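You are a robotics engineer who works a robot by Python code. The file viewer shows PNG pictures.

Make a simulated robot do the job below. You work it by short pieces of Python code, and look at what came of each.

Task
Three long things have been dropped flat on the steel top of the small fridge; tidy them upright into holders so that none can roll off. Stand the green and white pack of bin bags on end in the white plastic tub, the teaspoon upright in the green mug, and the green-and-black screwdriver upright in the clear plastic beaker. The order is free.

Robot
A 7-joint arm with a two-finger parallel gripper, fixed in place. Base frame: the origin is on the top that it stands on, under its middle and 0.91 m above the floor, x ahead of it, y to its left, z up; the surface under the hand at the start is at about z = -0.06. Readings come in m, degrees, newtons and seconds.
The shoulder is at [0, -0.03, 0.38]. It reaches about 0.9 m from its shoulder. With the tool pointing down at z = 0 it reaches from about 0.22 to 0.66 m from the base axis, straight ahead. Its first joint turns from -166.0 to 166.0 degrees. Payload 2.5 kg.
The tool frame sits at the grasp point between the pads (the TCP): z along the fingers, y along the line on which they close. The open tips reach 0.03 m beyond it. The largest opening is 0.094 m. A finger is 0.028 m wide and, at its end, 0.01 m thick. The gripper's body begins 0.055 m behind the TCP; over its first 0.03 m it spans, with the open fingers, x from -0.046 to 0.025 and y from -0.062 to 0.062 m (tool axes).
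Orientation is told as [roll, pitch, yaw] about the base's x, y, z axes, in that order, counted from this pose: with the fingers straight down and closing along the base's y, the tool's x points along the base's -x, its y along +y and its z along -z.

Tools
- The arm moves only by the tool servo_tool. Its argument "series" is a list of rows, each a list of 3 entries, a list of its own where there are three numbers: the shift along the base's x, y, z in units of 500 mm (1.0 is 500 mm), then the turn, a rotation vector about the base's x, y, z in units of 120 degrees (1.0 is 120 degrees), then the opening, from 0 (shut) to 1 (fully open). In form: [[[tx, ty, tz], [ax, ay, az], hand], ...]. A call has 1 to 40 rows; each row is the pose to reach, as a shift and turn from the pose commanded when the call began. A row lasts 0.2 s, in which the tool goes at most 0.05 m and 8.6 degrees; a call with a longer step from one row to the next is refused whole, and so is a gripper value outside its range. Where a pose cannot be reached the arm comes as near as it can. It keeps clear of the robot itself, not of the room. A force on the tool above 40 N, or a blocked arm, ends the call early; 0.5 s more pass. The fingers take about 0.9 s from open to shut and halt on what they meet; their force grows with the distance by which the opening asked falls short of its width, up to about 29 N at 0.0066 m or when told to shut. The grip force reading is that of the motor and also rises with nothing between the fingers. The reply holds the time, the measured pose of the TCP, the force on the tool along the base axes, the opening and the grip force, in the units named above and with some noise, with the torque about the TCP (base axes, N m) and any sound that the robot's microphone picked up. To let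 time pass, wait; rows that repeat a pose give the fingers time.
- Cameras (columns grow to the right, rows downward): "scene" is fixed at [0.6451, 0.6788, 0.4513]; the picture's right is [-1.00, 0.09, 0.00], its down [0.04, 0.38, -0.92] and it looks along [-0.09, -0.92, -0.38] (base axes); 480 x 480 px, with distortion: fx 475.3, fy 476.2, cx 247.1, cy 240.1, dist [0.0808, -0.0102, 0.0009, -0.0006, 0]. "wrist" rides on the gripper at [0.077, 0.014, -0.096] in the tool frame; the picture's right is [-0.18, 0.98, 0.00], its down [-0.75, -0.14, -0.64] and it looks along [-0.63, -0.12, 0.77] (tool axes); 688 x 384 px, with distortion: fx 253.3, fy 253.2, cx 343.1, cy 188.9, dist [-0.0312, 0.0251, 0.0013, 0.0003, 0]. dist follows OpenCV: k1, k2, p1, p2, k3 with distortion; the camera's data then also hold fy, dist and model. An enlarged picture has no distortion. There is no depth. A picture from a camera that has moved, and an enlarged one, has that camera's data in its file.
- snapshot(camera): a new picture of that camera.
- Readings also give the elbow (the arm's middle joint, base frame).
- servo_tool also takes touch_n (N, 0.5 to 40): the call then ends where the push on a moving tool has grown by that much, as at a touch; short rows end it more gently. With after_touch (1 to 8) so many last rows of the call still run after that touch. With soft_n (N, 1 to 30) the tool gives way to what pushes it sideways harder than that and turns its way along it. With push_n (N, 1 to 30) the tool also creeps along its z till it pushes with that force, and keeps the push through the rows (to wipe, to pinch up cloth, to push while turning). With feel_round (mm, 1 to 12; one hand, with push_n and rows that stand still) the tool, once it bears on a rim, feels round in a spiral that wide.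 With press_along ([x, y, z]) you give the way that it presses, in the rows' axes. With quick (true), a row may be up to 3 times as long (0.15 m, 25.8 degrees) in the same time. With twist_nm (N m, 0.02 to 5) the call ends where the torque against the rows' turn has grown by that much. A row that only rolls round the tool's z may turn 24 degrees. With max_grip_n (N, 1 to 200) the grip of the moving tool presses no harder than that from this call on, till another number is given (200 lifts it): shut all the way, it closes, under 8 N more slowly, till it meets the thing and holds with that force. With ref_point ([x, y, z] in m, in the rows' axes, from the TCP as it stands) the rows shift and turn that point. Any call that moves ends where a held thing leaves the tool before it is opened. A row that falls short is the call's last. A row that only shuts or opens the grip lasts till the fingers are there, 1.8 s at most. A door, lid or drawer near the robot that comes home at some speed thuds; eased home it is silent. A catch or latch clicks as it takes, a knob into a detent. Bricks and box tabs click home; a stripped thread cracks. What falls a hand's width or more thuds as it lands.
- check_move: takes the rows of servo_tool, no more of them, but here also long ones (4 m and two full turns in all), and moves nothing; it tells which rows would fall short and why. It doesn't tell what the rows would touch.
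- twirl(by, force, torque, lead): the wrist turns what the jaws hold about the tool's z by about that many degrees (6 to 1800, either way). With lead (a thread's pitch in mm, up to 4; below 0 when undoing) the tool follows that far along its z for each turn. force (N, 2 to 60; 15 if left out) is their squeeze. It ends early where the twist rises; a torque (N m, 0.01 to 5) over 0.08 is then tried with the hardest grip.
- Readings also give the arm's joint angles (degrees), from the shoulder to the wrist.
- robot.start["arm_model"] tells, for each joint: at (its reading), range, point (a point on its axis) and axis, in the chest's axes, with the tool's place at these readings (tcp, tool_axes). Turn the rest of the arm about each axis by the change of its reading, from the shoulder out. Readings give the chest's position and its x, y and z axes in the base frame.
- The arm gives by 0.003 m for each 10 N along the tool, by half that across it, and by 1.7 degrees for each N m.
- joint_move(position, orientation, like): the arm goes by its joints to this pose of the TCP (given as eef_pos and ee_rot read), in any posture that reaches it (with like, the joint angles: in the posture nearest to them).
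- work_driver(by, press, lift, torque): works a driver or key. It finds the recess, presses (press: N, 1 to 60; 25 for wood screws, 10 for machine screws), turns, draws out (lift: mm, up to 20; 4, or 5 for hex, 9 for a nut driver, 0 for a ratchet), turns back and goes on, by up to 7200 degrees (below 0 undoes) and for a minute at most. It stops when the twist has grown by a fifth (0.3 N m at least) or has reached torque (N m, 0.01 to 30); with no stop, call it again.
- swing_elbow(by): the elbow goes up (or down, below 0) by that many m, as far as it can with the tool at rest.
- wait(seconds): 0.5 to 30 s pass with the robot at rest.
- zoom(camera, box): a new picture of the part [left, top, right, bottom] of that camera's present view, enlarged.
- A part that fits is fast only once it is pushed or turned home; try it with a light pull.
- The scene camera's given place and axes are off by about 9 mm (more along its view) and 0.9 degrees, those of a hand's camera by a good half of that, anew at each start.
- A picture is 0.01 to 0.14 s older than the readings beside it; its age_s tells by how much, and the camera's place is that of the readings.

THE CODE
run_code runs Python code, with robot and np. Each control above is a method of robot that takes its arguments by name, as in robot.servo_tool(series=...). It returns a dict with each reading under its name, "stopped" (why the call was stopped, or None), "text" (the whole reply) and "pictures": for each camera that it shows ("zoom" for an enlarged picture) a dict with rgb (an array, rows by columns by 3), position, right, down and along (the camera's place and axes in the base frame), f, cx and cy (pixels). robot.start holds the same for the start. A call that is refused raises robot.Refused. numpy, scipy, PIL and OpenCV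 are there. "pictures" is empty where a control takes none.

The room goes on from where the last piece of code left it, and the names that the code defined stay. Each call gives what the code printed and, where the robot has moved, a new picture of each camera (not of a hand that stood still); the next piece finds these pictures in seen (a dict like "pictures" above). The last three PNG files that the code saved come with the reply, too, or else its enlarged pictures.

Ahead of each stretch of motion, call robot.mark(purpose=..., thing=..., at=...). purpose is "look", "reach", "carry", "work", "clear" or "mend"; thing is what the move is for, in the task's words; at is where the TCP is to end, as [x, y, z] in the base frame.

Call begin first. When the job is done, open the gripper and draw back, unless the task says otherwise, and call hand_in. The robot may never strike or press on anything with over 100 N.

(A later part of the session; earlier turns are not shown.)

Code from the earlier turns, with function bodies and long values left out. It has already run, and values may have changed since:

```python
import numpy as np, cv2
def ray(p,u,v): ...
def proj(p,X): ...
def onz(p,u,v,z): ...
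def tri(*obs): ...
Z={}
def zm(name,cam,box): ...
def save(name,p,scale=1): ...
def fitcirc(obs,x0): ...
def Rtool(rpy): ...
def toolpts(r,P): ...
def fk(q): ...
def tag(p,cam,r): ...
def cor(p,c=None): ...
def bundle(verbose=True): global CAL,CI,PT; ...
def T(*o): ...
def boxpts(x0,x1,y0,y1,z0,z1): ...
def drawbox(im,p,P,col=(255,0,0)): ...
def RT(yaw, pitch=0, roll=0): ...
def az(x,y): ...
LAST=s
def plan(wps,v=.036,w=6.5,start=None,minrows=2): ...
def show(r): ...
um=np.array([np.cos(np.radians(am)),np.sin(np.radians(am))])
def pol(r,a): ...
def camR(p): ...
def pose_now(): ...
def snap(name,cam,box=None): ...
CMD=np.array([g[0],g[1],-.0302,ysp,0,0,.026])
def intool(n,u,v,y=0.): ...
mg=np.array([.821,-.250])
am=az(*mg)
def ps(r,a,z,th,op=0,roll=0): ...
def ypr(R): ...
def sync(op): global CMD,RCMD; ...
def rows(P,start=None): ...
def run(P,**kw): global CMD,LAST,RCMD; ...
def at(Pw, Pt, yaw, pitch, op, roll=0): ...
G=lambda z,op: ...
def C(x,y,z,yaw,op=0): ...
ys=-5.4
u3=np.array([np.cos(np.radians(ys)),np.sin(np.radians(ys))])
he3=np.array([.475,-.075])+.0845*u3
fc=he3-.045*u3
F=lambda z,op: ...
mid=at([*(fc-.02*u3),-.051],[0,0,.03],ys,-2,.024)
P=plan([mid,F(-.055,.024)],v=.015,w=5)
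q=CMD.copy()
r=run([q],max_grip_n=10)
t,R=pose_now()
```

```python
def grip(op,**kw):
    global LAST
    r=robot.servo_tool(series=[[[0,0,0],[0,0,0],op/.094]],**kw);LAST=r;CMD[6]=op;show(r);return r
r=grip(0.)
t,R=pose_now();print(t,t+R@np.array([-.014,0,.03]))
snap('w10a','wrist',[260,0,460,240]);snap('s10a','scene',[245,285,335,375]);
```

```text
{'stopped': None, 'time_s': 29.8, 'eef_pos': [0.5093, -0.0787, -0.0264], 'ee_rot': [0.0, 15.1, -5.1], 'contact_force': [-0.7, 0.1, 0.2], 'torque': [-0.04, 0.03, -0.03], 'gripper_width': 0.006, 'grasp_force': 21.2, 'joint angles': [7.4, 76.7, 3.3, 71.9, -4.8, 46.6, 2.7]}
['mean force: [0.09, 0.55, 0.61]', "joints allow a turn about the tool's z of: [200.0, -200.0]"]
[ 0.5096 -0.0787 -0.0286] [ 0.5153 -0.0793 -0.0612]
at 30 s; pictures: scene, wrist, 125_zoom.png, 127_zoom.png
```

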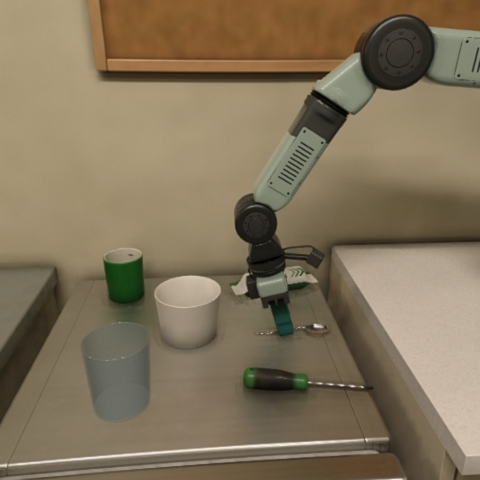

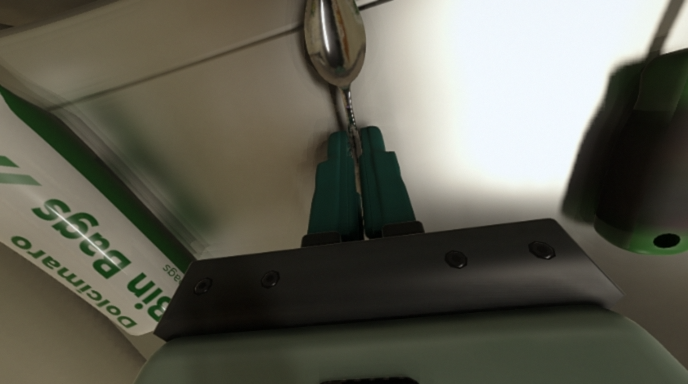

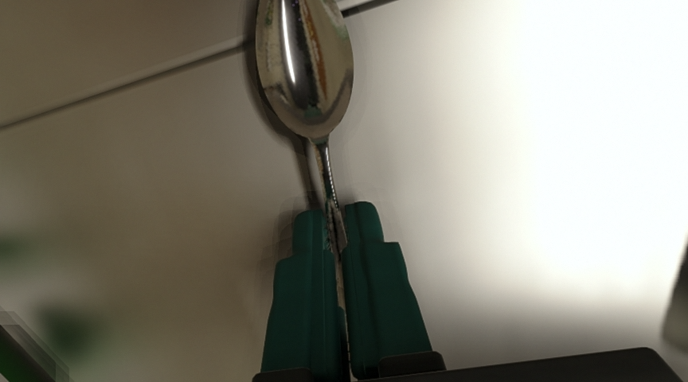

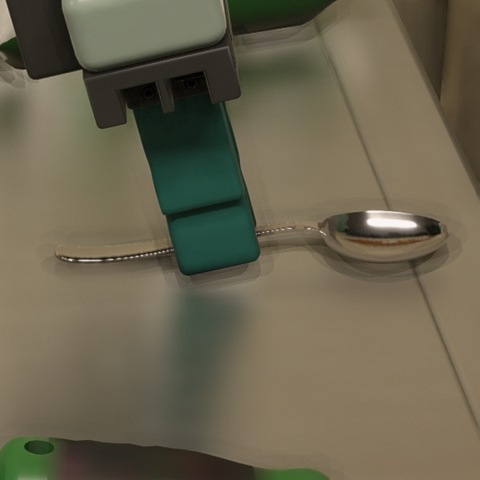

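```python
for nm,uv,y in(('tip edge far',(190,275),.013),('tip edge near',(250,264),.013),('side far',(175,255),.013),('side near',(257,240),.013),('handle at far',(168,246),0),('handle at near',(258,231),0),('end',(56,252),0),('neck',(322,227),0),('tip',(449,232),0),('bowl bottom',(385,263),.006)): print(nm,intool('s10a',*uv,y))
print('first grip')
for nm,uv,y in(('tip edge far',(130,256),.0142),('tip edge near',(180,267),.0142),('handle at far',(118,229),0),('handle at near',(215,243),0)): print(nm,intool('s3a',*uv,y))
print('second grip')
for nm,uv,y in(('tip edge far',(207,297),.013),('tip edge near',(262,306),.013),('handle at far',(196,276),0),('handle at near',(285,266),0)): print(nm,intool('s8a',*uv,y))
```

```text
tip edge far [-0.0106  0.013   0.0296]
tip edge near [0.0107 0.013  0.0306]
side far [-0.0138  0.013   0.0203]
side near [0.0152 0.013  0.0216]
handle at far [-0.0166  0.      0.0245]
handle at near [0.0156 0.     0.0266]
end [-0.0556  0.      0.0168]
neck [0.0379 0.     0.0308]
tip [0.0808 0.     0.0443]
bowl bottom [0.0564 0.006  0.0471]
first grip
tip edge far [-0.0098  0.0142  0.0306]
tip edge near [0.0118 0.0142 0.0296]
handle at far [-0.0218  0.      0.0297]
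handle at near [0.0205 0.     0.0246]
second grip
tip edge far [-0.0102  0.013   0.0286]
tip edge near [0.0117 0.013  0.0284]
handle at far [-0.0137  0.      0.0282]
handle at near [0.0194 0.     0.0168]
at 30 s; pictures: none, as the robot has not moved
```

```python
P2=plan([[.509,-.083,.01,-6,-14,0,0],ps(.535,-11.5,.085,-2),ps(.61,am,.135,22),ps(.73,am,.16,53),ps(.80,am,.158,71),ps(.825,am,.145,75)],v=.024,w=4.5)
print(len(P2),robot.check_move(series=rows(P2))['text'])
tipT=np.array([.081,0,.0443])
for p in P2[::3]: print(p[:5],p[:3]+RT(*p[3:6])@tipT,p[:3]+RT(*p[3:6])@np.array([.105,.02,-.113]))
robot.mark(purpose='carry',thing='teaspoon',at=[*map(float,pol(.826,am)),0.052])
r=run(P2)
print(pose_now()[0],CMD)
snap('s11a','scene',[70,160,230,320]);snap('s11b','scene',[80,190,170,280]);
```

```text
26 every row is in reach
[  0.5079  -0.0792  -0.023   -5.3445 -14.8218] [ 0.4187 -0.0709 -0.0451] [ 0.4375 -0.0525  0.1131]
[  0.5117  -0.0949   0.037   -7.4271 -11.6307] [ 0.4242 -0.0835  0.0099] [ 0.4349 -0.0648  0.1688]
[  0.5259  -0.1396   0.0882 -11.7332  -1.0594] [ 0.4458 -0.1229  0.0454] [ 0.4292 -0.0991  0.2031]
[  0.5585  -0.1709   0.1199 -14.2364  11.9309] [ 0.4905 -0.1537  0.0598] [ 0.4412 -0.1205  0.2087]
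[  0.5993  -0.192    0.1387 -15.0009  25.1294] [ 0.5467 -0.1779  0.0642] [ 0.4663 -0.1357  0.1964]
[  0.6481  -0.2057   0.1529 -15.0009  38.3644] [ 0.6133 -0.1963  0.0679] [ 0.506  -0.1469  0.1763]
[  0.6998  -0.2176   0.1599 -15.0009  51.5995] [ 0.6848 -0.2135  0.0689] [ 0.5565 -0.1584  0.1478]
[  0.7468  -0.2301   0.1593 -15.0009  64.8346] [ 0.7523 -0.2316  0.0671] [ 0.6101 -0.1728  0.1123]
[  0.7935  -0.2426   0.1472 -15.0009  74.4907] [ 0.8138 -0.2481  0.0574] [ 0.6663 -0.1879  0.0763]
{'stopped': None, 'time_s': 35.3, 'eef_pos': [0.7979, -0.242, 0.1456], 'ee_rot': [0.1, -74.9, -15.0], 'contact_force': [-0.6, 0.0, 0.8], 'torque': [0.01, -0.02, 0.02], 'gripper_width': 0.006, 'grasp_force': 21.1, 'joint angles': [13.6, 81.8, -3.0, 52.0, 0.3, -28.7, 2.9]}
["joints allow a turn about the tool's z of: [290.0, -290.0]"]
[ 0.7973 -0.2433  0.1446] [  0.7969  -0.2435   0.145  -15.0009  75.       0.       0.    ]
at 35 s; pictures: scene, wrist, 133_zoom.png, 135_zoom.png
```

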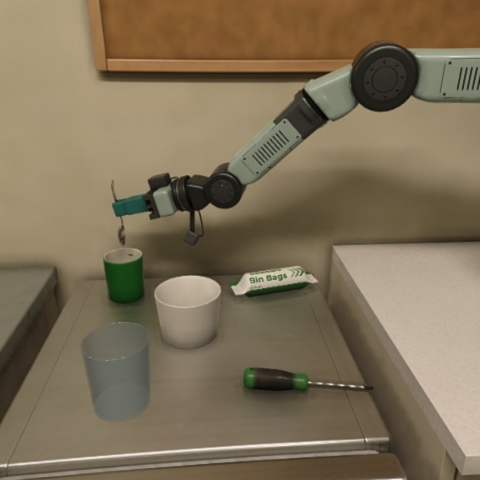

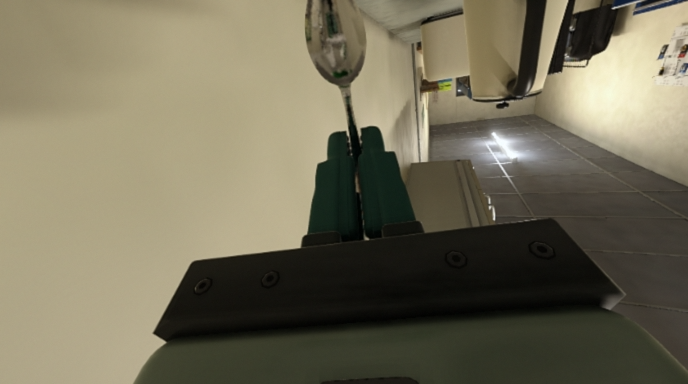

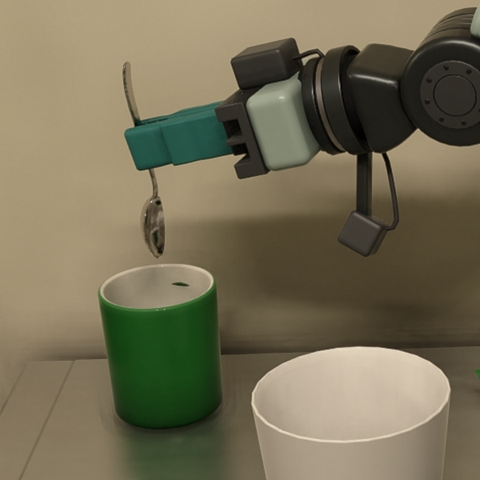

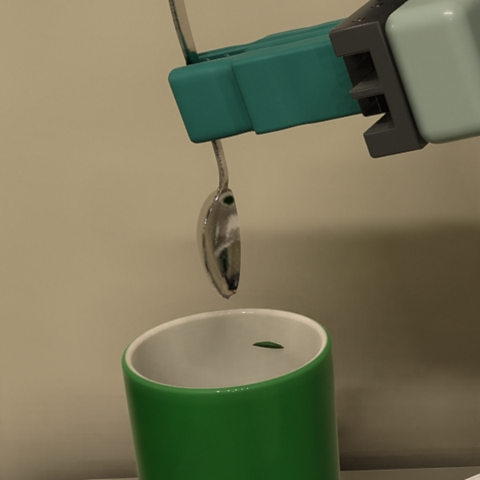

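```python
print(intool('s11b',228,298),intool('s11b',190,142,.013),intool('s11b',168,71,.013))
print(robot.check_move(series=rows(np.array([ps(.826,am,.053,75)])))['text'])
r=run(plan([ps(.826,am,.066,75)],v=.02))
r=run([ps(.826,am,z,75) for z in(.062,.059,.056,.054,.0525)],touch_n=2.0)
print(pose_now()[0],CMD)
snap('s12a','scene',[90,215,230,355]);snap('s12b','scene',[90,210,170,290]);
```

```text
[0.0801 0.     0.0441] [0.0133 0.013  0.0288] [-0.0147  0.013   0.0273]
every row is in reach
{'stopped': None, 'time_s': 37.0, 'eef_pos': [0.7988, -0.2427, 0.0649], 'ee_rot': [0.1, -74.9, -15.1], 'contact_force': [0.1, -0.1, -0.8], 'torque': [0.01, -0.01, 0.02], 'gripper_width': 0.006, 'grasp_force': 20.7, 'joint angles': [13.9, 95.9, -3.1, 35.2, 1.2, -26.0, 2.3]}
["joints allow a turn about the tool's z of: [260.0, -260.0]"]
{'stopped': None, 'time_s': 38.3, 'eef_pos': [0.7997, -0.2427, 0.0528], 'ee_rot': [0.1, -74.9, -15.1], 'contact_force': [0.2, 0.2, -0.5], 'torque': [-0.02, 0.01, 0.01], 'gripper_width': 0.006, 'grasp_force': 21.4, 'joint angles': [14.0, 99.3, -3.2, 30.3, 1.4, -24.5, 2.2]}
["joints allow a turn about the tool's z of: [250.0, -250.0]"]
[ 0.7993 -0.243   0.0525] [  0.7979  -0.2438   0.0525 -15.0009  75.       0.       0.    ]
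at 38 s; pictures: scene, wrist, 142_zoom.png, 144_zoom.png
```

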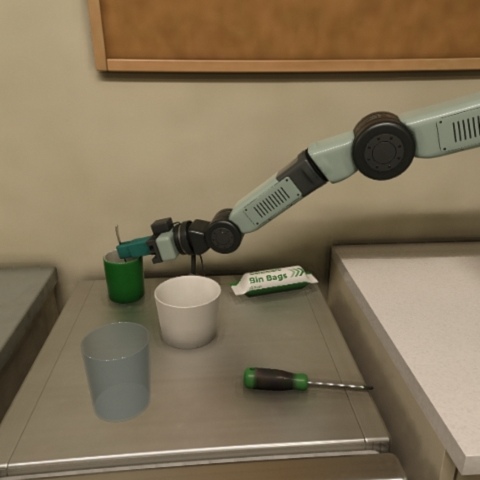

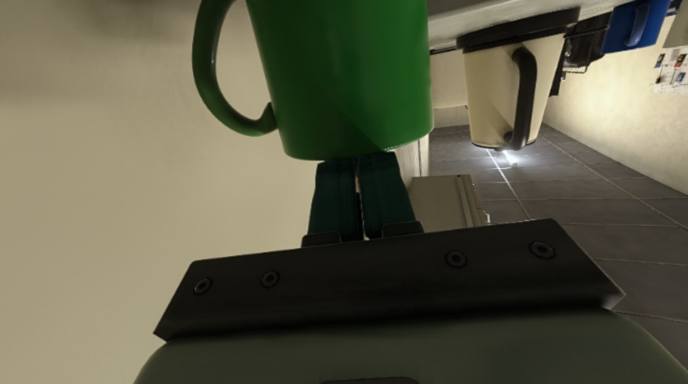

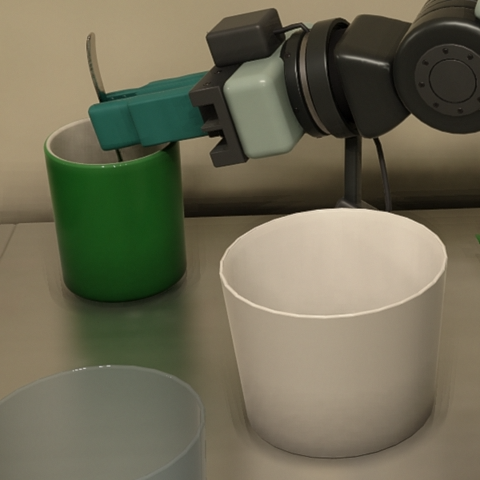

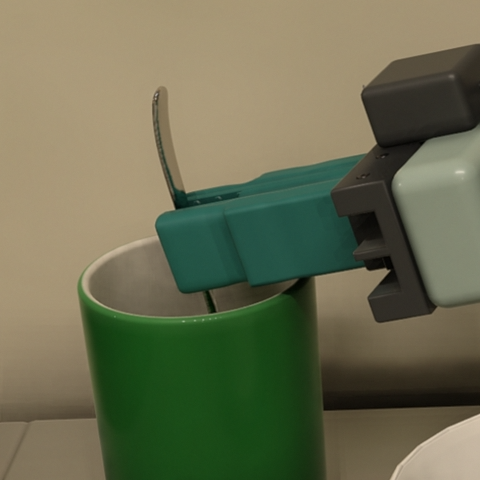

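```python
robot.mark(purpose='clear',thing='teaspoon',at=[*map(float,pol(.76,am)),0.1])
r=grip(.018)
snap('s13b','scene',[90,210,170,290]);snap('w13','wrist',[180,0,480,250]);
```

```text
{'stopped': None, 'time_s': 38.8, 'eef_pos': [0.7998, -0.2428, 0.0528], 'ee_rot': [0.1, -74.9, -15.1], 'contact_force': [-0.2, -0.1, -0.3], 'torque': [0.03, -0.01, -0.01], 'gripper_width': 0.0181, 'grasp_force': 0.1, 'joint angles': [14.0, 99.3, -3.2, 30.3, 1.4, -24.5, 2.2]}
['mean force: [0.34, -0.3, -0.1]', "joints allow a turn about the tool's z of: [250.0, -250.0]"]
at 39 s; pictures: scene, wrist, 148_zoom.png, 150_zoom.png
```

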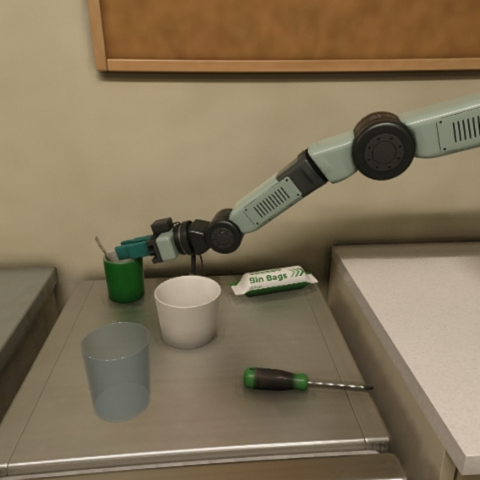

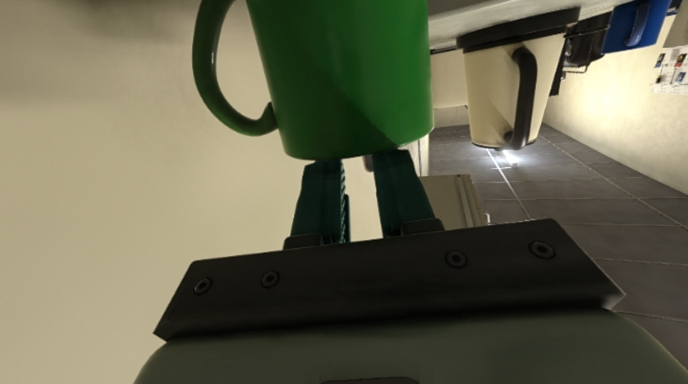

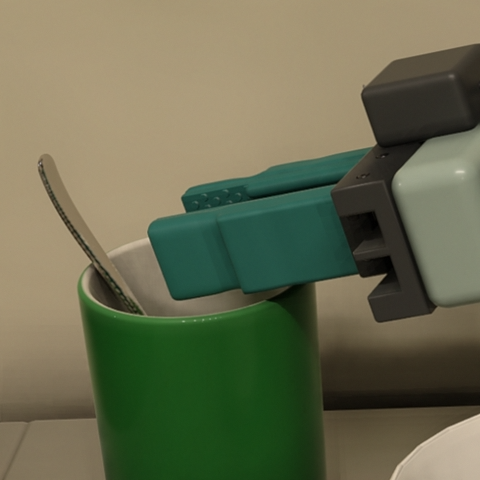

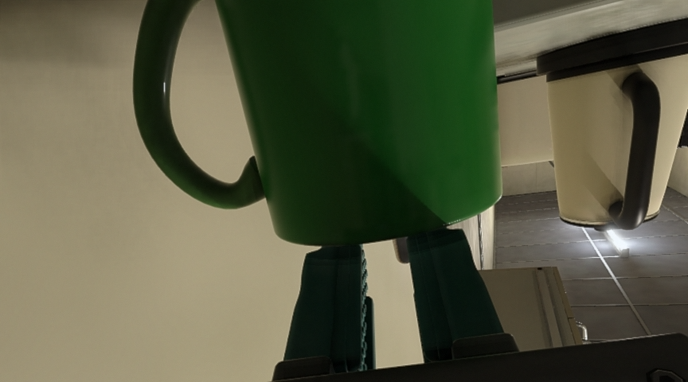

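```python
bf=(PT['bag far-x +y corner']+PT['bag far-x -y corner'])/2;bn=(PT['bag near +y corner']+PT['bag near -y corner'])/2
ub=(bf-bn)[:2];Lb=np.linalg.norm(ub);ub/=Lb;yb=np.degrees(np.arctan2(ub[1],ub[0]));gb=bn[:2]+.128*ub
print(Lb,yb,gb)
P=plan([ps(.812,am,.075,74,.018),ps(.75,am,.125,60,.03),[*pol(.64,-16.5),.125,-13,28,0,.06],[gb[0]+.006,gb[1]+.001,.065,9,3,0,.08],[*gb,.02,yb,0,0,.08],[*gb,-.023,yb,0,0,.08]],v=.032,w=6.5)
for p in P[::2]: R=RT(*p[3:6]);print(p,p[:3]+R@np.array([.014,0,.03]),p[:3]+R@np.array([.105,.02,-.113]))
print(len(P),robot.check_move(series=rows(P))['text'])
robot.mark(purpose='clear',thing='teaspoon',at=[*map(float,pol(.75,am)),0.125])
robot.mark(purpose='reach',thing='pack of bin bags',at=[float(gb[0]),float(gb[1]),-0.023])
r=run(P)
print(pose_now()[0],CMD)
snap('s14a','scene',[215,215,335,335]);snap('s14b','scene',[80,215,170,305]);
```

```text
0.18977003106851298 13.411745181534684 [ 0.5346 -0.2312]
[  0.7946  -0.2429   0.0589 -15.0009  74.8888   0.       0.018 ] [ 0.819  -0.2495  0.0376] [ 0.6679 -0.1883 -0.013 ]
[  0.7625  -0.2338   0.1006 -15.0009  69.9691   0.       0.0209] [ 0.7851 -0.2398  0.0772] [ 0.6304 -0.1777  0.0407]
[  0.7147  -0.2226   0.125  -14.9846  57.4746   0.       0.0323] [ 0.7319 -0.2272  0.0971] [ 0.5733 -0.164   0.0972]
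[  0.6682  -0.2159   0.125  -14.5035  44.5484   0.       0.0446] [ 0.6789 -0.2187  0.0938] [ 0.524  -0.158   0.1319]
[  0.6253  -0.2121   0.125  -13.44    31.6572   0.       0.0568] [ 0.629  -0.2129  0.0921] [ 0.4853 -0.158   0.1661]
[ 0.5879 -0.2151  0.1187 -9.133  19.6996  0.      0.0675] [ 0.5849 -0.2146  0.0857] [ 0.4558 -0.1736  0.1897]
[ 0.5601 -0.2237  0.0978 -0.181  10.3945  0.      0.0759] [ 0.5517 -0.2236  0.0658] [ 0.4365 -0.2033  0.19  ]
[ 0.5392 -0.2305  0.0597  9.8952  2.3317  0.      0.08  ] [ 0.5266 -0.2326  0.0291] [ 0.4279 -0.2296  0.1683]
[ 0.5346 -0.2312 -0.0003 13.4117  0.      0.      0.08  ] [ 0.521  -0.2345 -0.0303] [ 0.4278 -0.2361  0.1127]
[ 0.5346 -0.2312 -0.023  13.4117  0.      0.      0.08  ] [ 0.521  -0.2345 -0.053 ] [ 0.4278 -0.2361  0.09  ]
19 every row is in reach
{'stopped': None, 'time_s': 43.1, 'eef_pos': [0.5355, -0.2293, -0.0204], 'ee_rot': [0.2, 0.1, 13.3], 'contact_force': [0.0, 0.0, -0.4], 'torque': [0.01, -0.01, -0.01], 'gripper_width': 0.0798, 'grasp_force': 0.0, 'joint angles': [26.4, 76.1, 10.4, 71.3, -18.0, 34.3, -22.2]}
["joints allow a turn about the tool's z of: [240.0, -170.0]"]
[ 0.5352 -0.2301 -0.0222] [ 0.5346 -0.2312 -0.023  13.4117  0.      0.      0.08  ]
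at 43 s; pictures: scene, wrist, 156_zoom.png, 158_zoom.png
```

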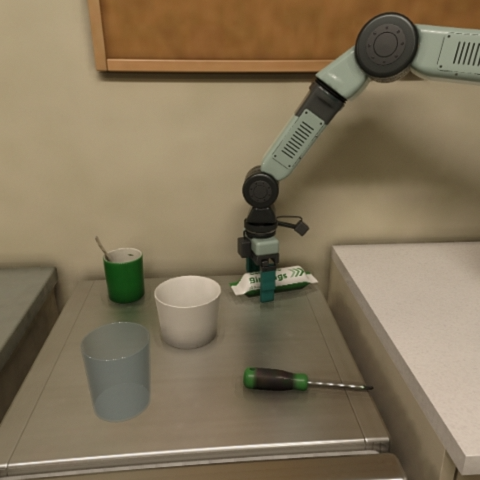

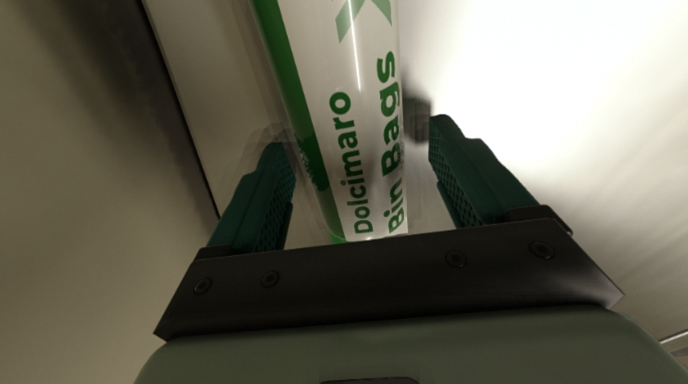

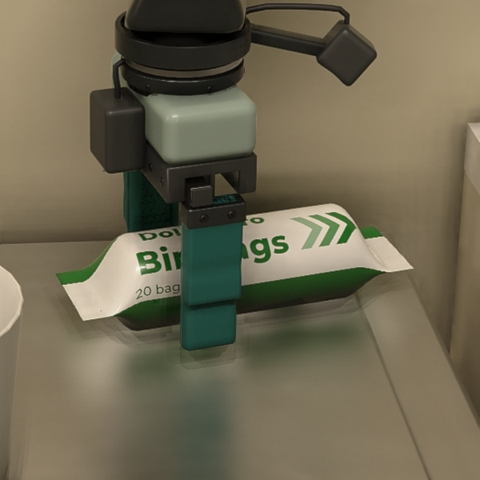

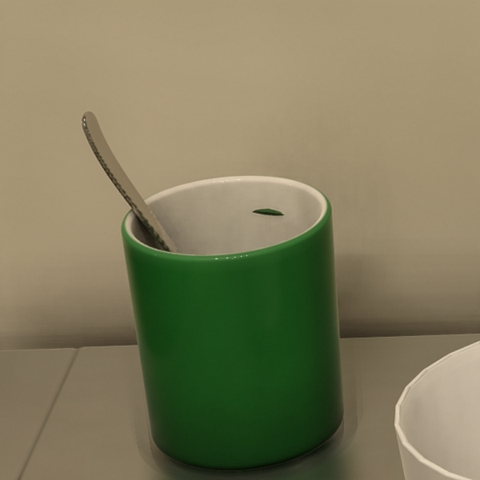

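```python
r=grip(0.,max_grip_n=24)
if r['grasp_force']<15: r=grip(0.)
snap('s15a','scene',[215,215,335,335]);
p=cor(Z['s14b'])
# spoon's lean: handle end, taken in the upright plane through the mug
o,d=ray(p,87,113);n=np.array([-um[1],um[0],0]);X=o+d*((np.array([*mg,0])+.005*n-o)@n)/(d@n);print('spoon end',X,np.degrees(np.arccos((X[2]+.054)/.139)))
```

```text
{'stopped': None, 'time_s': 44.4, 'eef_pos': [0.5355, -0.2294, -0.0205], 'ee_rot': [0.1, 0.1, 13.3], 'contact_force': [-1.1, -0.3, 1.3], 'torque': [0.03, 0.1, -0.05], 'gripper_width': 0.05, 'grasp_force': 22.8, 'joint angles': [26.5, 76.1, 10.4, 71.3, -18.0, 34.3, -22.2]}
['mean force: [-0.16, 0.03, -0.13]', "joints allow a turn about the tool's z of: [240.0, -170.0]"]
spoon end [ 0.8714 -0.2582  0.0754] 21.420545187251683
at 44 s; pictures: scene, wrist, 162_zoom.png
```

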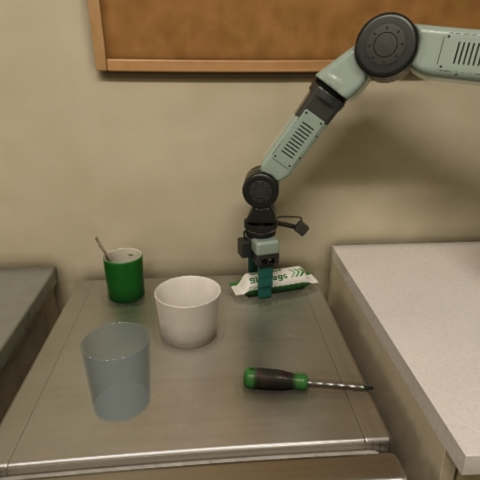

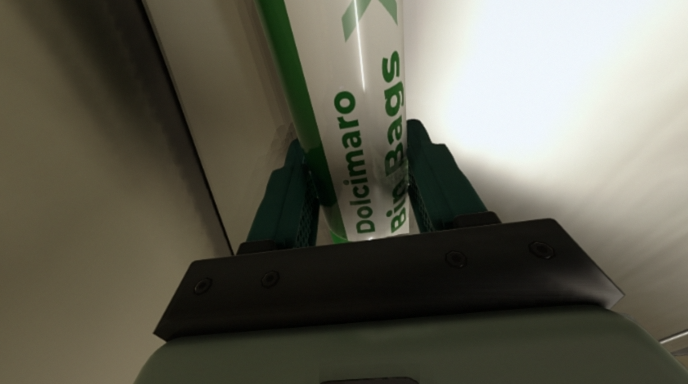

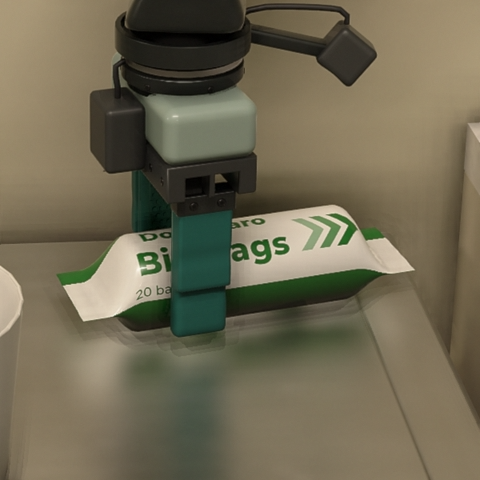

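```python
tb=CI['tub'];atb=az(*tb[:2]);rtb=np.hypot(tb[0],tb[1]+.03);print(atb,rtb)
endT=np.array([.129,0,.016])
P=plan([[gb[0],gb[1]+.003,.03,12,1,0,0],[.545,-.175,.125,0,13,0,0],ps(.605,-7,.185,40),ps(.68,atb,.195,68),ps(rtb+.023,atb,.182,80)],v=.03,w=5.5)
for p in P[::2]: R=RT(*p[3:6]);print(p[:5],p[:3]+R@endT)
print(len(P),robot.check_move(series=rows(P))['text'])
robot.mark(purpose='carry',thing='pack of bin bags',at=[*map(float,pol(rtb+.023,atb)),0.073])
r=run(P)
print(pose_now()[0],CMD)
snap('s16a','scene',[85,155,285,355]);snap('s16b','scene',[125,205,235,315]);
```

```text
-5.369130804510645 0.6854575813830965
[ 0.5346 -0.2312 -0.0164 13.3827  0.0196] [ 0.4091 -0.261  -0.0325]
[ 0.5346 -0.2279  0.0322 11.8953  1.0778] [ 0.4087 -0.2545  0.0138]
[ 0.5381 -0.2054  0.0851  6.0123  5.8899] [ 0.4121 -0.2187  0.0559]
[ 0.5462 -0.1714  0.1291 -0.4922 14.0204] [ 0.4249 -0.1703  0.0823]
[ 0.5639 -0.1375  0.1595 -4.2739 23.9489] [ 0.4529 -0.1292  0.0925]
[ 0.5872 -0.1111  0.1792 -6.5922 34.3148] [ 0.4903 -0.0999  0.0933]
[ 0.6128 -0.1008  0.1879 -6.8636 44.9268] [ 0.5334 -0.0912  0.0855]
[ 0.6426 -0.0959  0.1927 -6.0472 55.528 ] [ 0.5831 -0.0896  0.0773]
[ 0.6722 -0.0937  0.1949 -5.3897 66.139 ] [ 0.6349 -0.0902  0.0705]
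[ 0.6967 -0.095   0.1878 -5.3691 76.2024] [ 0.6815 -0.0935  0.0587]
[ 0.7053 -0.0963  0.182  -5.3691 80.    ] [ 0.6987 -0.0957  0.0522]
21 every row is in reach
{'stopped': None, 'time_s': 49.1, 'eef_pos': [0.706, -0.0944, 0.183], 'ee_rot': [-0.2, -79.9, -5.2], 'contact_force': [0.1, 0.3, -3.0], 'torque': [0.0, -0.03, 0.04], 'gripper_width': 0.0496, 'grasp_force': 22.3, 'joint angles': [1.4, 64.7, -5.3, 92.5, 1.0, -56.8, 4.5]}
["joints allow a turn about the tool's z of: [280.0, -280.0]"]
[ 0.7074 -0.0969  0.1837] [ 0.7053 -0.0963  0.182  -5.3691 80.      0.      0.    ]
at 49 s; pictures: scene, wrist, 168_zoom.png, 170_zoom.png
```

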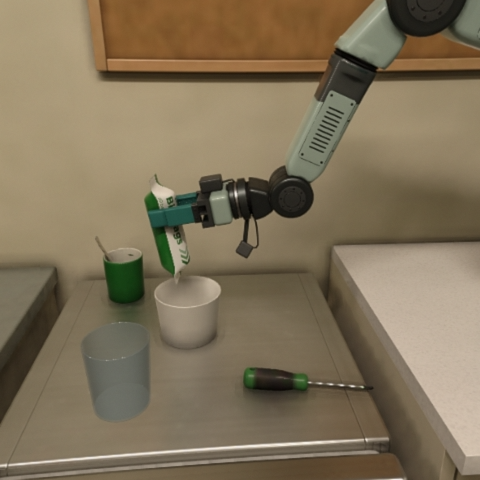

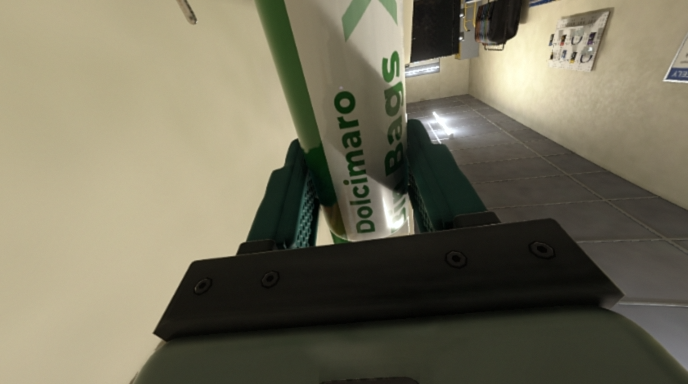

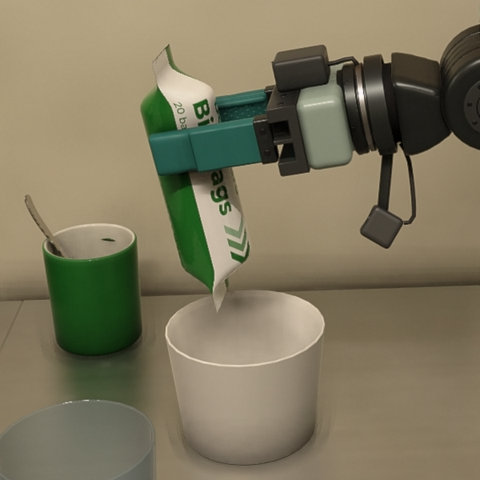

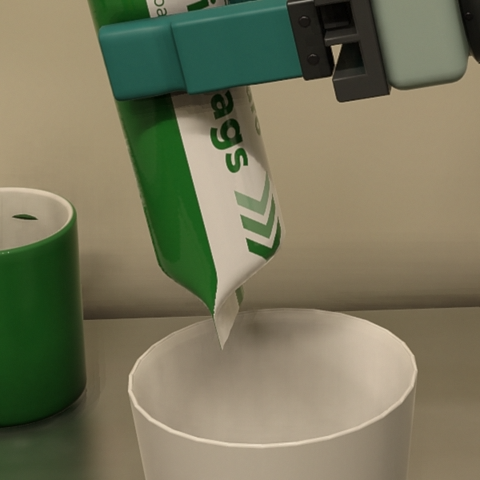

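```python
e1=intool('s16b',223,349,.0257);print(e1,intool('s16a',157,66,.0257),intool('s16b',160,268,.012),intool('s16b',130,150,.012))
pz=Z['s16b'];Xe=pz['pt']+pz['Rt']@np.array([e1[0],0,e1[2]]);print(Xe,np.hypot(Xe[0],Xe[1]+.03)-rtb)
rb=rtb+.021
r=run(plan([ps(rb,atb,.086,80)],v=.022))
r=run([ps(rb,atb,z,80) for z in np.r_[.082,.079,np.arange(.077,.0659,-.0015)]],touch_n=2.0)
print(pose_now()[0],CMD)
snap('s17a','scene',[110,200,270,360]);
```

```text
[0.13   0.0257 0.0141] [-0.0571  0.0257  0.012 ] [0.0967 0.012  0.0344] [0.0448 0.012  0.0338]
[ 0.6985 -0.0959  0.0532] 0.01610000189426053
{'stopped': None, 'time_s': 50.9, 'eef_pos': [0.7032, -0.0948, 0.0872], 'ee_rot': [-0.3, -80.0, -5.3], 'contact_force': [0.5, -0.5, -1.7], 'torque': [0.02, 0.03, -0.03], 'gripper_width': 0.0496, 'grasp_force': 22.4, 'joint angles': [1.8, 78.4, -4.8, 83.0, 2.0, -61.1, 4.1]}
["joints allow a turn about the tool's z of: [250.0, -250.0]"]
{'stopped': "stopped in row 8: the force on the tool changed by as much as was asked; the commanded pose now lies on the row's line, as far along as the tool got", 'time_s': 53.1, 'eef_pos': [0.7055, -0.0955, 0.0733], 'ee_rot': [0.2, -79.9, -5.6], 'contact_force': [0.5, 0.5, 0.0], 'torque': [0.04, 0.01, -0.01], 'gripper_width': 0.0496, 'grasp_force': 22.8, 'joint angles': [2.0, 80.5, -4.7, 81.0, 2.0, -61.1, 4.1]}
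["joints allow a turn about the tool's z of: [250.0, -250.0]", "stopped in row 8: the force on the tool changed by as much as was asked; the commanded pose now lies on the row's line, as far along as the tool got"]
sync [ 0.706  -0.0972  0.0741 -5.415  79.939   0.      0.    ]
[ 0.706  -0.0972  0.0741] [ 0.706  -0.0972  0.0741 -5.415  79.939   0.      0.    ]
at 53 s; pictures: scene, wrist, 177_zoom.png
```

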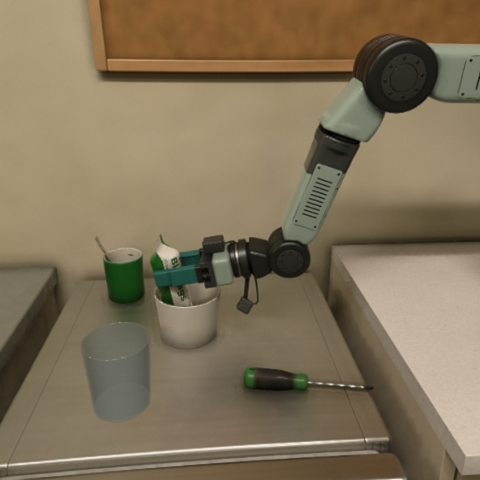

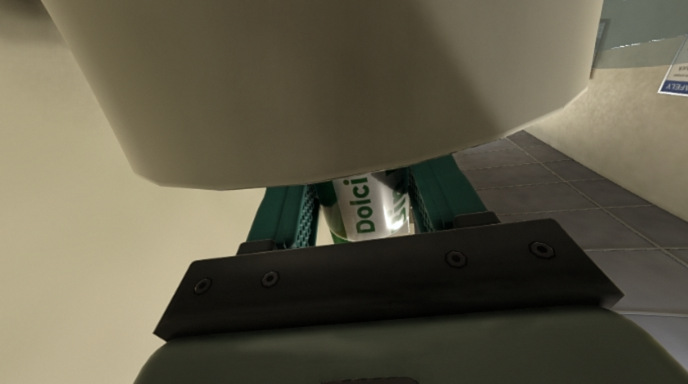

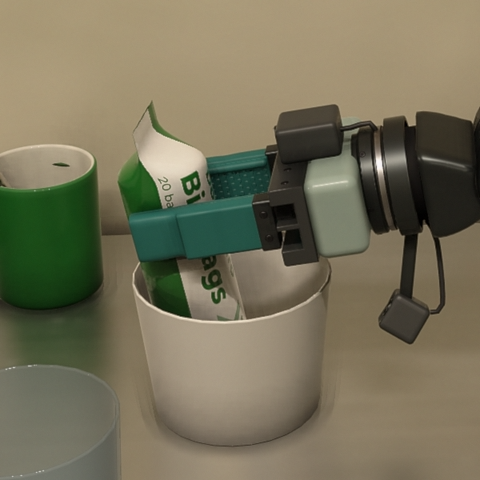

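```python
robot.mark(purpose='clear',thing='pack of bin bags',at=[*map(float,pol(.63,atb)),0.11])
r=grip(.076)
snap('s18a','scene',[110,200,270,360]);
print(PT['sd tip'],PT['sd shaft start'],PT['sd hole'])
p=cor(Z['ssd'])
for nm,uv in(('butt',(27,222)),('h1',(65,224)),('h2',(130,227)),('h3',(186,232)),('h4',(232,236))): print(nm,onz(p,*uv,-.044))
```

```text
{'stopped': None, 'time_s': 53.8, 'eef_pos': [0.7034, -0.0951, 0.0738], 'ee_rot': [0.2, -79.9, -5.7], 'contact_force': [-0.6, 0.6, 0.3], 'torque': [0.02, 0.0, -0.03], 'gripper_width': 0.0758, 'grasp_force': 0.0, 'joint angles': [2.0, 80.4, -4.7, 81.3, 2.0, -61.3, 4.1]}
['mean force: [0.5, 0.09, -0.18]', "joints allow a turn about the tool's z of: [250.0, -250.0]"]
[ 0.3904  0.089  -0.0571] [ 0.4925  0.0778 -0.0511] [ 0.5792  0.0631 -0.0301]
butt [ 0.5939  0.0672 -0.044 ]
h1 [ 0.5754  0.0703 -0.044 ]
h2 [ 0.5438  0.0752 -0.044 ]
h3 [ 0.5171  0.0812 -0.044 ]
h4 [ 0.4953  0.086  -0.044 ]
at 54 s; pictures: scene, wrist, 181_zoom.png
```

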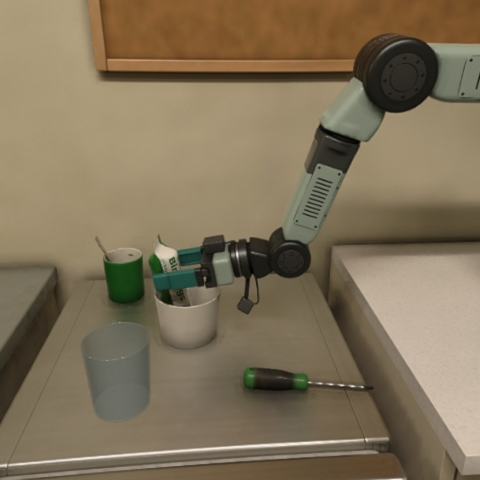

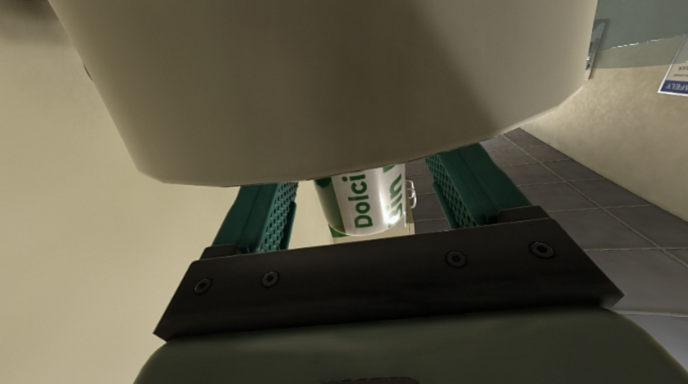

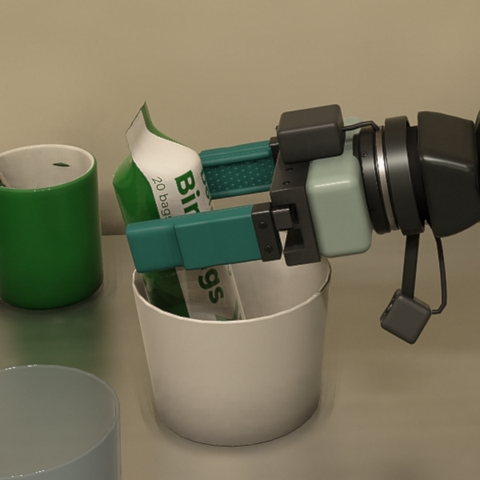

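```python
tS=PT['sd tip'];ysd=-7.0;usd=np.array([np.cos(np.radians(ysd)),np.sin(np.radians(ysd))]);gs=tS[:2]+.165*usd;print(gs)
CMD[6]=.076
P=plan([ps(.655,atb,.092,78,.076),ps(.60,-3.5,.125,52,.072),[.562,.02,.11,1,22,0,.068],[gs[0],gs[1]-.004,.05,-5.5,3,0,.065],[*gs,.012,ysd,0,0,.065],[*gs,-.026,ysd,0,0,.065]],v=.032,w=6.5)
for p in P[::2]: R=RT(*p[3:6]);print(p,p[:3]+R@np.array([.014,0,.03]),p[:3]+R@np.array([.105,.02,-.113]))
print(len(P),robot.check_move(series=rows(P))['text'])
robot.mark(purpose='reach',thing='screwdriver',at=[float(gs[0]),float(gs[1]),-0.026])
r=run(P)
print(pose_now()[0],CMD)
snap('s19a','scene',[225,300,385,460]);snap('s19b','scene',[85,205,245,365]);
```

```text
[0.5542 0.0689]
[ 0.6992 -0.0968  0.0761 -5.4143 79.9079  0.      0.076 ] [ 0.7262 -0.0993  0.0571] [ 0.572  -0.0646 -0.0074]
[ 0.6499 -0.0908  0.0931 -5.3616 77.766   0.      0.076 ] [ 0.6761 -0.0933  0.0731] [ 0.5196 -0.0585  0.0144]
[ 0.6179 -0.08    0.1154 -4.5969 65.5589  0.      0.0742] [ 0.6393 -0.0818  0.0902] [ 0.4737 -0.0484  0.0665]
[ 0.6002 -0.0678  0.1249 -3.5849 52.897   0.      0.0721] [ 0.6157 -0.0688  0.0957] [ 0.4483 -0.0383  0.1094]
[ 0.5815 -0.0387  0.1225 -1.588  40.3603  0.      0.0704] [ 0.5902 -0.0389  0.0906] [ 0.4289 -0.0144  0.1406]
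[ 0.5665  0.0028  0.115   0.6307 27.8573  0.      0.0688] [0.5682 0.0029 0.0819] [0.4207 0.0212 0.1658]
[ 0.5584  0.0371  0.0983 -0.2301 15.3075  0.      0.0669] [0.5529 0.0371 0.0657] [0.4274 0.0576 0.1796]
[ 0.5542  0.0637  0.0551 -5.1506  3.7527  0.      0.065 ] [0.5423 0.0647 0.0243] [0.4443 0.0936 0.161 ]
[ 0.5542  0.0689 -0.0037 -7.      0.      0.      0.065 ] [ 0.5403  0.0706 -0.0337] [0.4524 0.1015 0.1093]
[ 0.5542  0.0689 -0.026  -7.      0.      0.      0.065 ] [ 0.5403  0.0706 -0.056 ] [0.4524 0.1015 0.087 ]
19 every row is in reach
{'stopped': None, 'time_s': 57.9, 'eef_pos': [0.553, 0.0713, -0.0259], 'ee_rot': [-0.2, 0.3, -6.8], 'contact_force': [0.3, 0.2, -0.1], 'torque': [0.0, 0.01, 0.0], 'gripper_width': 0.0649, 'grasp_force': 0.0, 'joint angles': [-12.5, 75.3, -3.3, 73.8, 5.9, 31.4, 13.5]}
["joints allow a turn about the tool's z of: [190.0, -230.0]"]
[ 0.5528  0.0706 -0.0267] [ 0.5542  0.0689 -0.026  -7.      0.      0.      0.065 ]
at 58 s; pictures: scene, wrist, 187_zoom.png, 189_zoom.png
```

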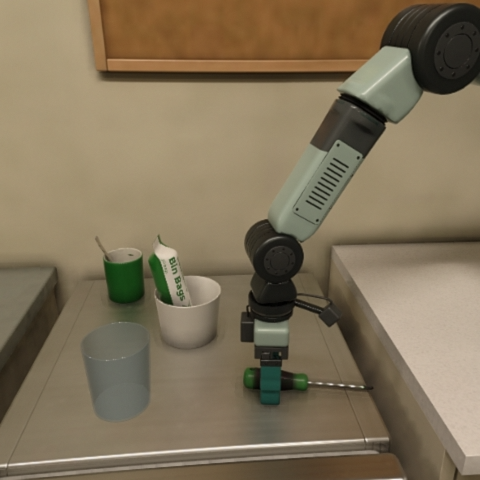

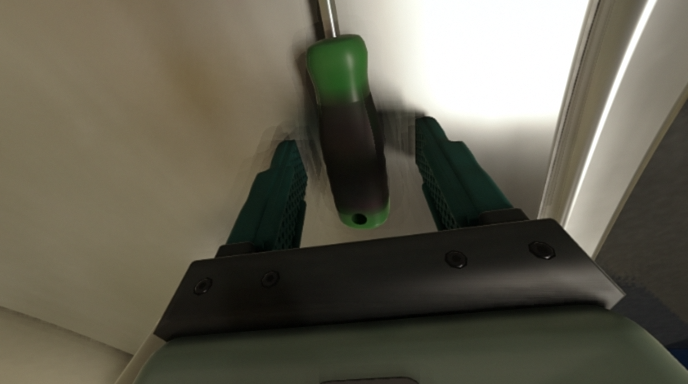

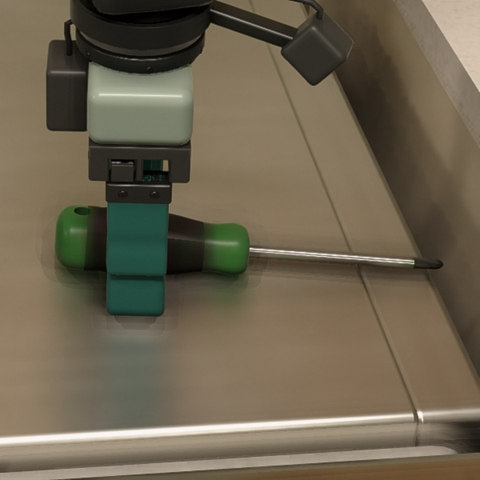

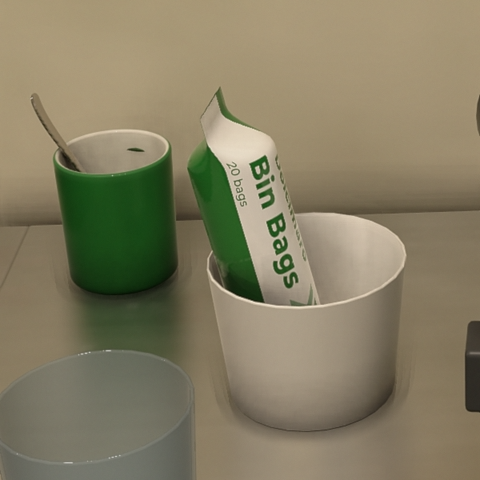

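```python
r=grip(0.,max_grip_n=24)
if r['grasp_force']<15: r=grip(0.)
snap('s20a','scene',[225,300,385,460]);snap('w20a','wrist',[250,0,470,240]);snap('s20b','scene',[65,305,185,425])
```

```text
{'stopped': None, 'time_s': 59.3, 'eef_pos': [0.5531, 0.0717, -0.0258], 'ee_rot': [-0.2, 0.2, -6.8], 'contact_force': [-0.7, -0.4, -0.5], 'torque': [0.01, -0.03, 0.01], 'gripper_width': 0.0329, 'grasp_force': 22.8, 'joint angles': [-12.5, 75.2, -3.3, 73.8, 5.9, 31.3, 13.5]}
['mean force: [-0.07, 0.02, 0.15]', "joints allow a turn about the tool's z of: [190.0, -230.0]"]
at 59 s; pictures: scene, wrist, 193_zoom.png, 195_zoom.png, 197_zoom.png
```

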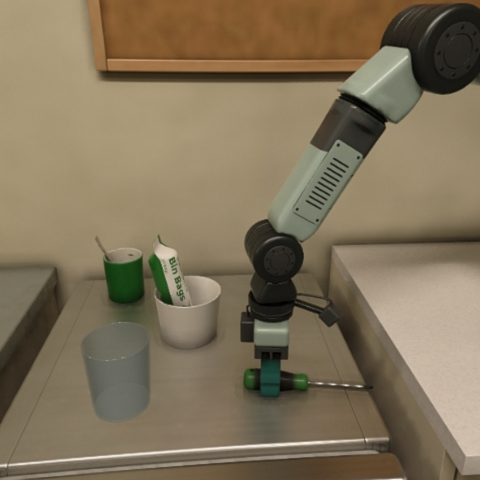

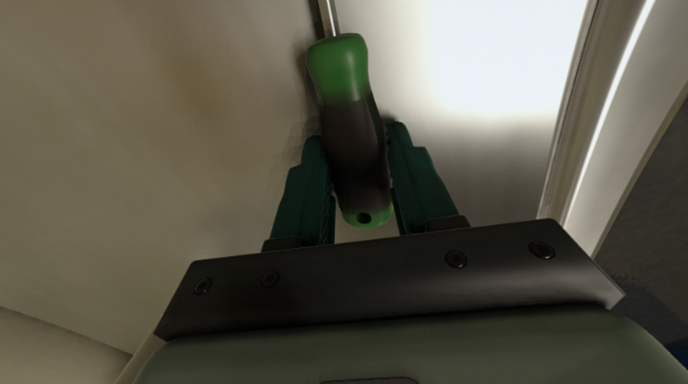

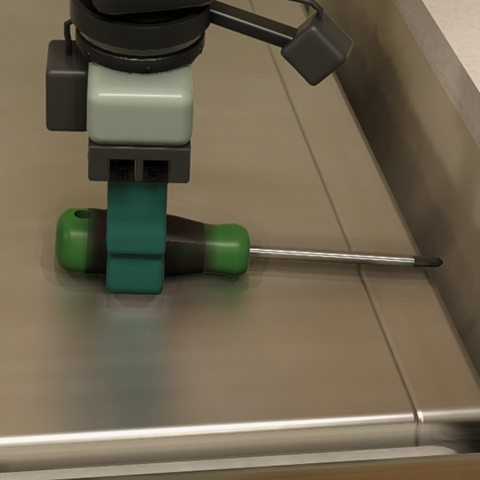

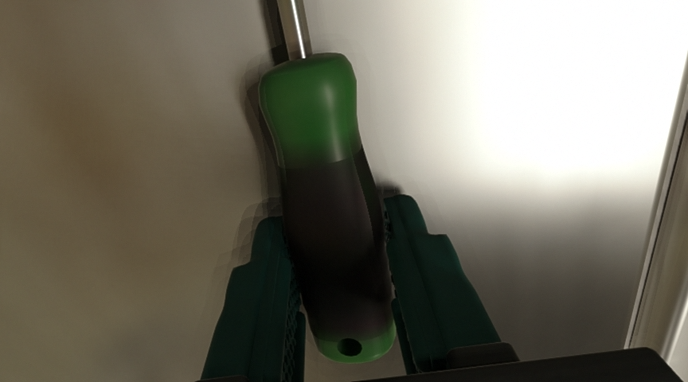

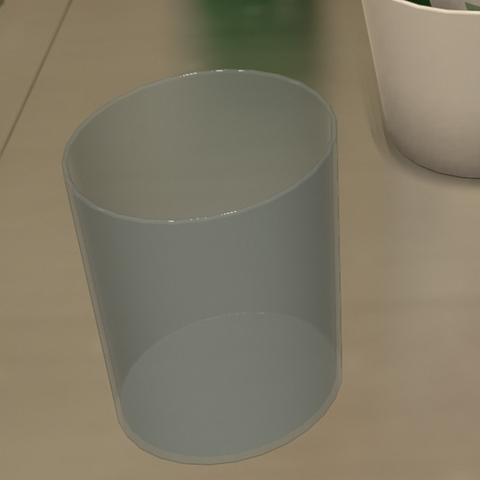

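```python
tT=intool('s20a',443,261);sT=intool('s20a',250,252);bT=intool('s20a',56,240);print(tT,sT,bT)
pz=Z['s20a'];X,e=T(('s20a',250,252),('w20a',299,57));print('shaft start',pz['Rt'].T@(X-pz['pt']),e)
p=cor(Z['s20b'])
def circ(P):
    A=np.c_[2*P[:,0],2*P[:,1],np.ones(len(P))];x=np.linalg.lstsq(A,(P[:,:2]**2).sum(1),rcond=None)[0];r=np.sqrt(x[2]+x[0]**2+x[1]**2);return x[:2],r,np.abs(np.linalg.norm(P[:,:2]-x[:2],axis=1)-r).max()
base=[(118,420),(135,445),(170,461),(210,464),(260,455),(310,428),(337,396),(342,375)]
rim=[(62,162),(80,122),(130,90),(190,72),(240,69),(290,79),(325,100),(337,128),(320,165),(270,201),(220,216),(170,222),(110,213),(75,192)]
print(circ(np.array([onz(p,u,v,-.06) for u,v in base])))
for z in(.048,.051,.054): print(z,circ(np.array([onz(p,u,v,z) for u,v in rim])))
```

```text
[0.1624 0.     0.0272] [0.0612 0.     0.0243] [-0.0411  0.      0.0195]
shaft start [ 0.0607 -0.0015  0.0253] [0.0006345202063464021, 0.0006345202063465867]
(array([0.779 , 0.0833]), np.float64(0.041848448355969875), np.float64(0.00021669973182253388))
0.048 (array([0.7796, 0.0811]), np.float64(0.04784290424648239), np.float64(0.0007499890093718362))
0.051 (array([0.7786, 0.0856]), np.float64(0.047480930080607386), np.float64(0.0007443146747849738))
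0.054 (array([0.7776, 0.0902]), np.float64(0.04711895591473876), np.float64(0.0007386403402022748))
at 59 s; pictures: none, as the robot has not moved
```

```python
bk=np.array([.779,.0833]);abk=az(*bk);rbk=np.hypot(bk[0],bk[1]+.03);tipS=np.array([.162,-.003,.030]);ubk=np.array([np.cos(np.radians(abk)),np.sin(np.radians(abk))])
def SD(z,f=.0045,th=73.5,op=0): return at([*(bk+f*ubk),z],tipS,abk,th,op)
print(SD(.07),SD(-.057))
P=plan([[gs[0],gs[1]+.001,.025,-5,1,0,0],[.575,.07,.125,4,14,0,0],[.655,.074,.21,abk,40,0,0],[.755,.083,.242,abk,64,0,0],SD(.07)],v=.03,w=5.5)
for p in P[::2]: R=RT(*p[3:6]);print(p[:5],p[:3]+R@tipS)
print(len(P),robot.check_move(series=rows(np.vstack([P,SD(-.057)])))['text'])
robot.mark(purpose='carry',thing='screwdriver',at=[float(x) for x in SD(-.057)[:3]])
r=run(P)
print(pose_now()[0],CMD)
snap('s21a','scene',[20,150,260,390]);snap('s21b','scene',[55,250,175,370]);snap('w21a','wrist',[250,0,470,240])
```

```text
[np.float64(0.800087691771139), np.float64(0.08939861892168216), np.float64(0.23384925738976495), np.float64(8.275238039119722), 73.5, 0, 0] [np.float64(0.800087691771139), np.float64(0.08939861892168216), np.float64(0.10684925738976495), np.float64(8.275238039119722), 73.5, 0, 0]
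[ 0.5542  0.0691 -0.0194 -6.8325  0.0225] [ 0.393   0.0854 -0.0494]
[ 0.5542  0.0699  0.0297 -4.7312  1.184 ] [ 0.3932  0.0802 -0.0036]
[0.5631 0.07   0.0873 0.5407 7.3657] [0.4063 0.0655 0.0368]
[ 0.5818  0.0701  0.1394  4.8853 17.06  ] [0.4365 0.0547 0.0632]
[ 0.6122  0.0715  0.1784  7.1512 27.5133] [0.4838 0.0524 0.0769]
[ 0.6485  0.0736  0.2063  8.2454 38.1502] [0.5412 0.055  0.0826]
[ 0.6891  0.0765  0.2265  8.2752 48.8505] [0.6063 0.0614 0.0848]
[ 0.7351  0.0809  0.2404  8.2752 59.551 ] [0.6799 0.0698 0.0855]
[ 0.7815  0.0866  0.2388  8.2752 69.6784] [0.7541 0.0795 0.0764]
[ 0.8001  0.0894  0.2338  8.2752 73.5   ] [0.7835 0.0839 0.07  ]
19 every row is in reach
{'stopped': None, 'time_s': 63.6, 'eef_pos': [0.7983, 0.0931, 0.234], 'ee_rot': [-0.7, -73.3, 9.1], 'contact_force': [0.5, 0.3, -0.6], 'torque': [-0.01, 0.0, -0.02], 'gripper_width': 0.0329, 'grasp_force': 22.4, 'joint angles': [-10.4, 66.9, -2.7, 66.9, 0.6, -27.0, 2.0]}
["joints allow a turn about the tool's z of: [310.0, -310.0]"]
[0.8003 0.0914 0.2333] [ 0.8001  0.0894  0.2338  8.2752 73.5     0.      0.    ]
at 64 s; pictures: scene, wrist, 203_zoom.png, 205_zoom.png, 207_zoom.png
```

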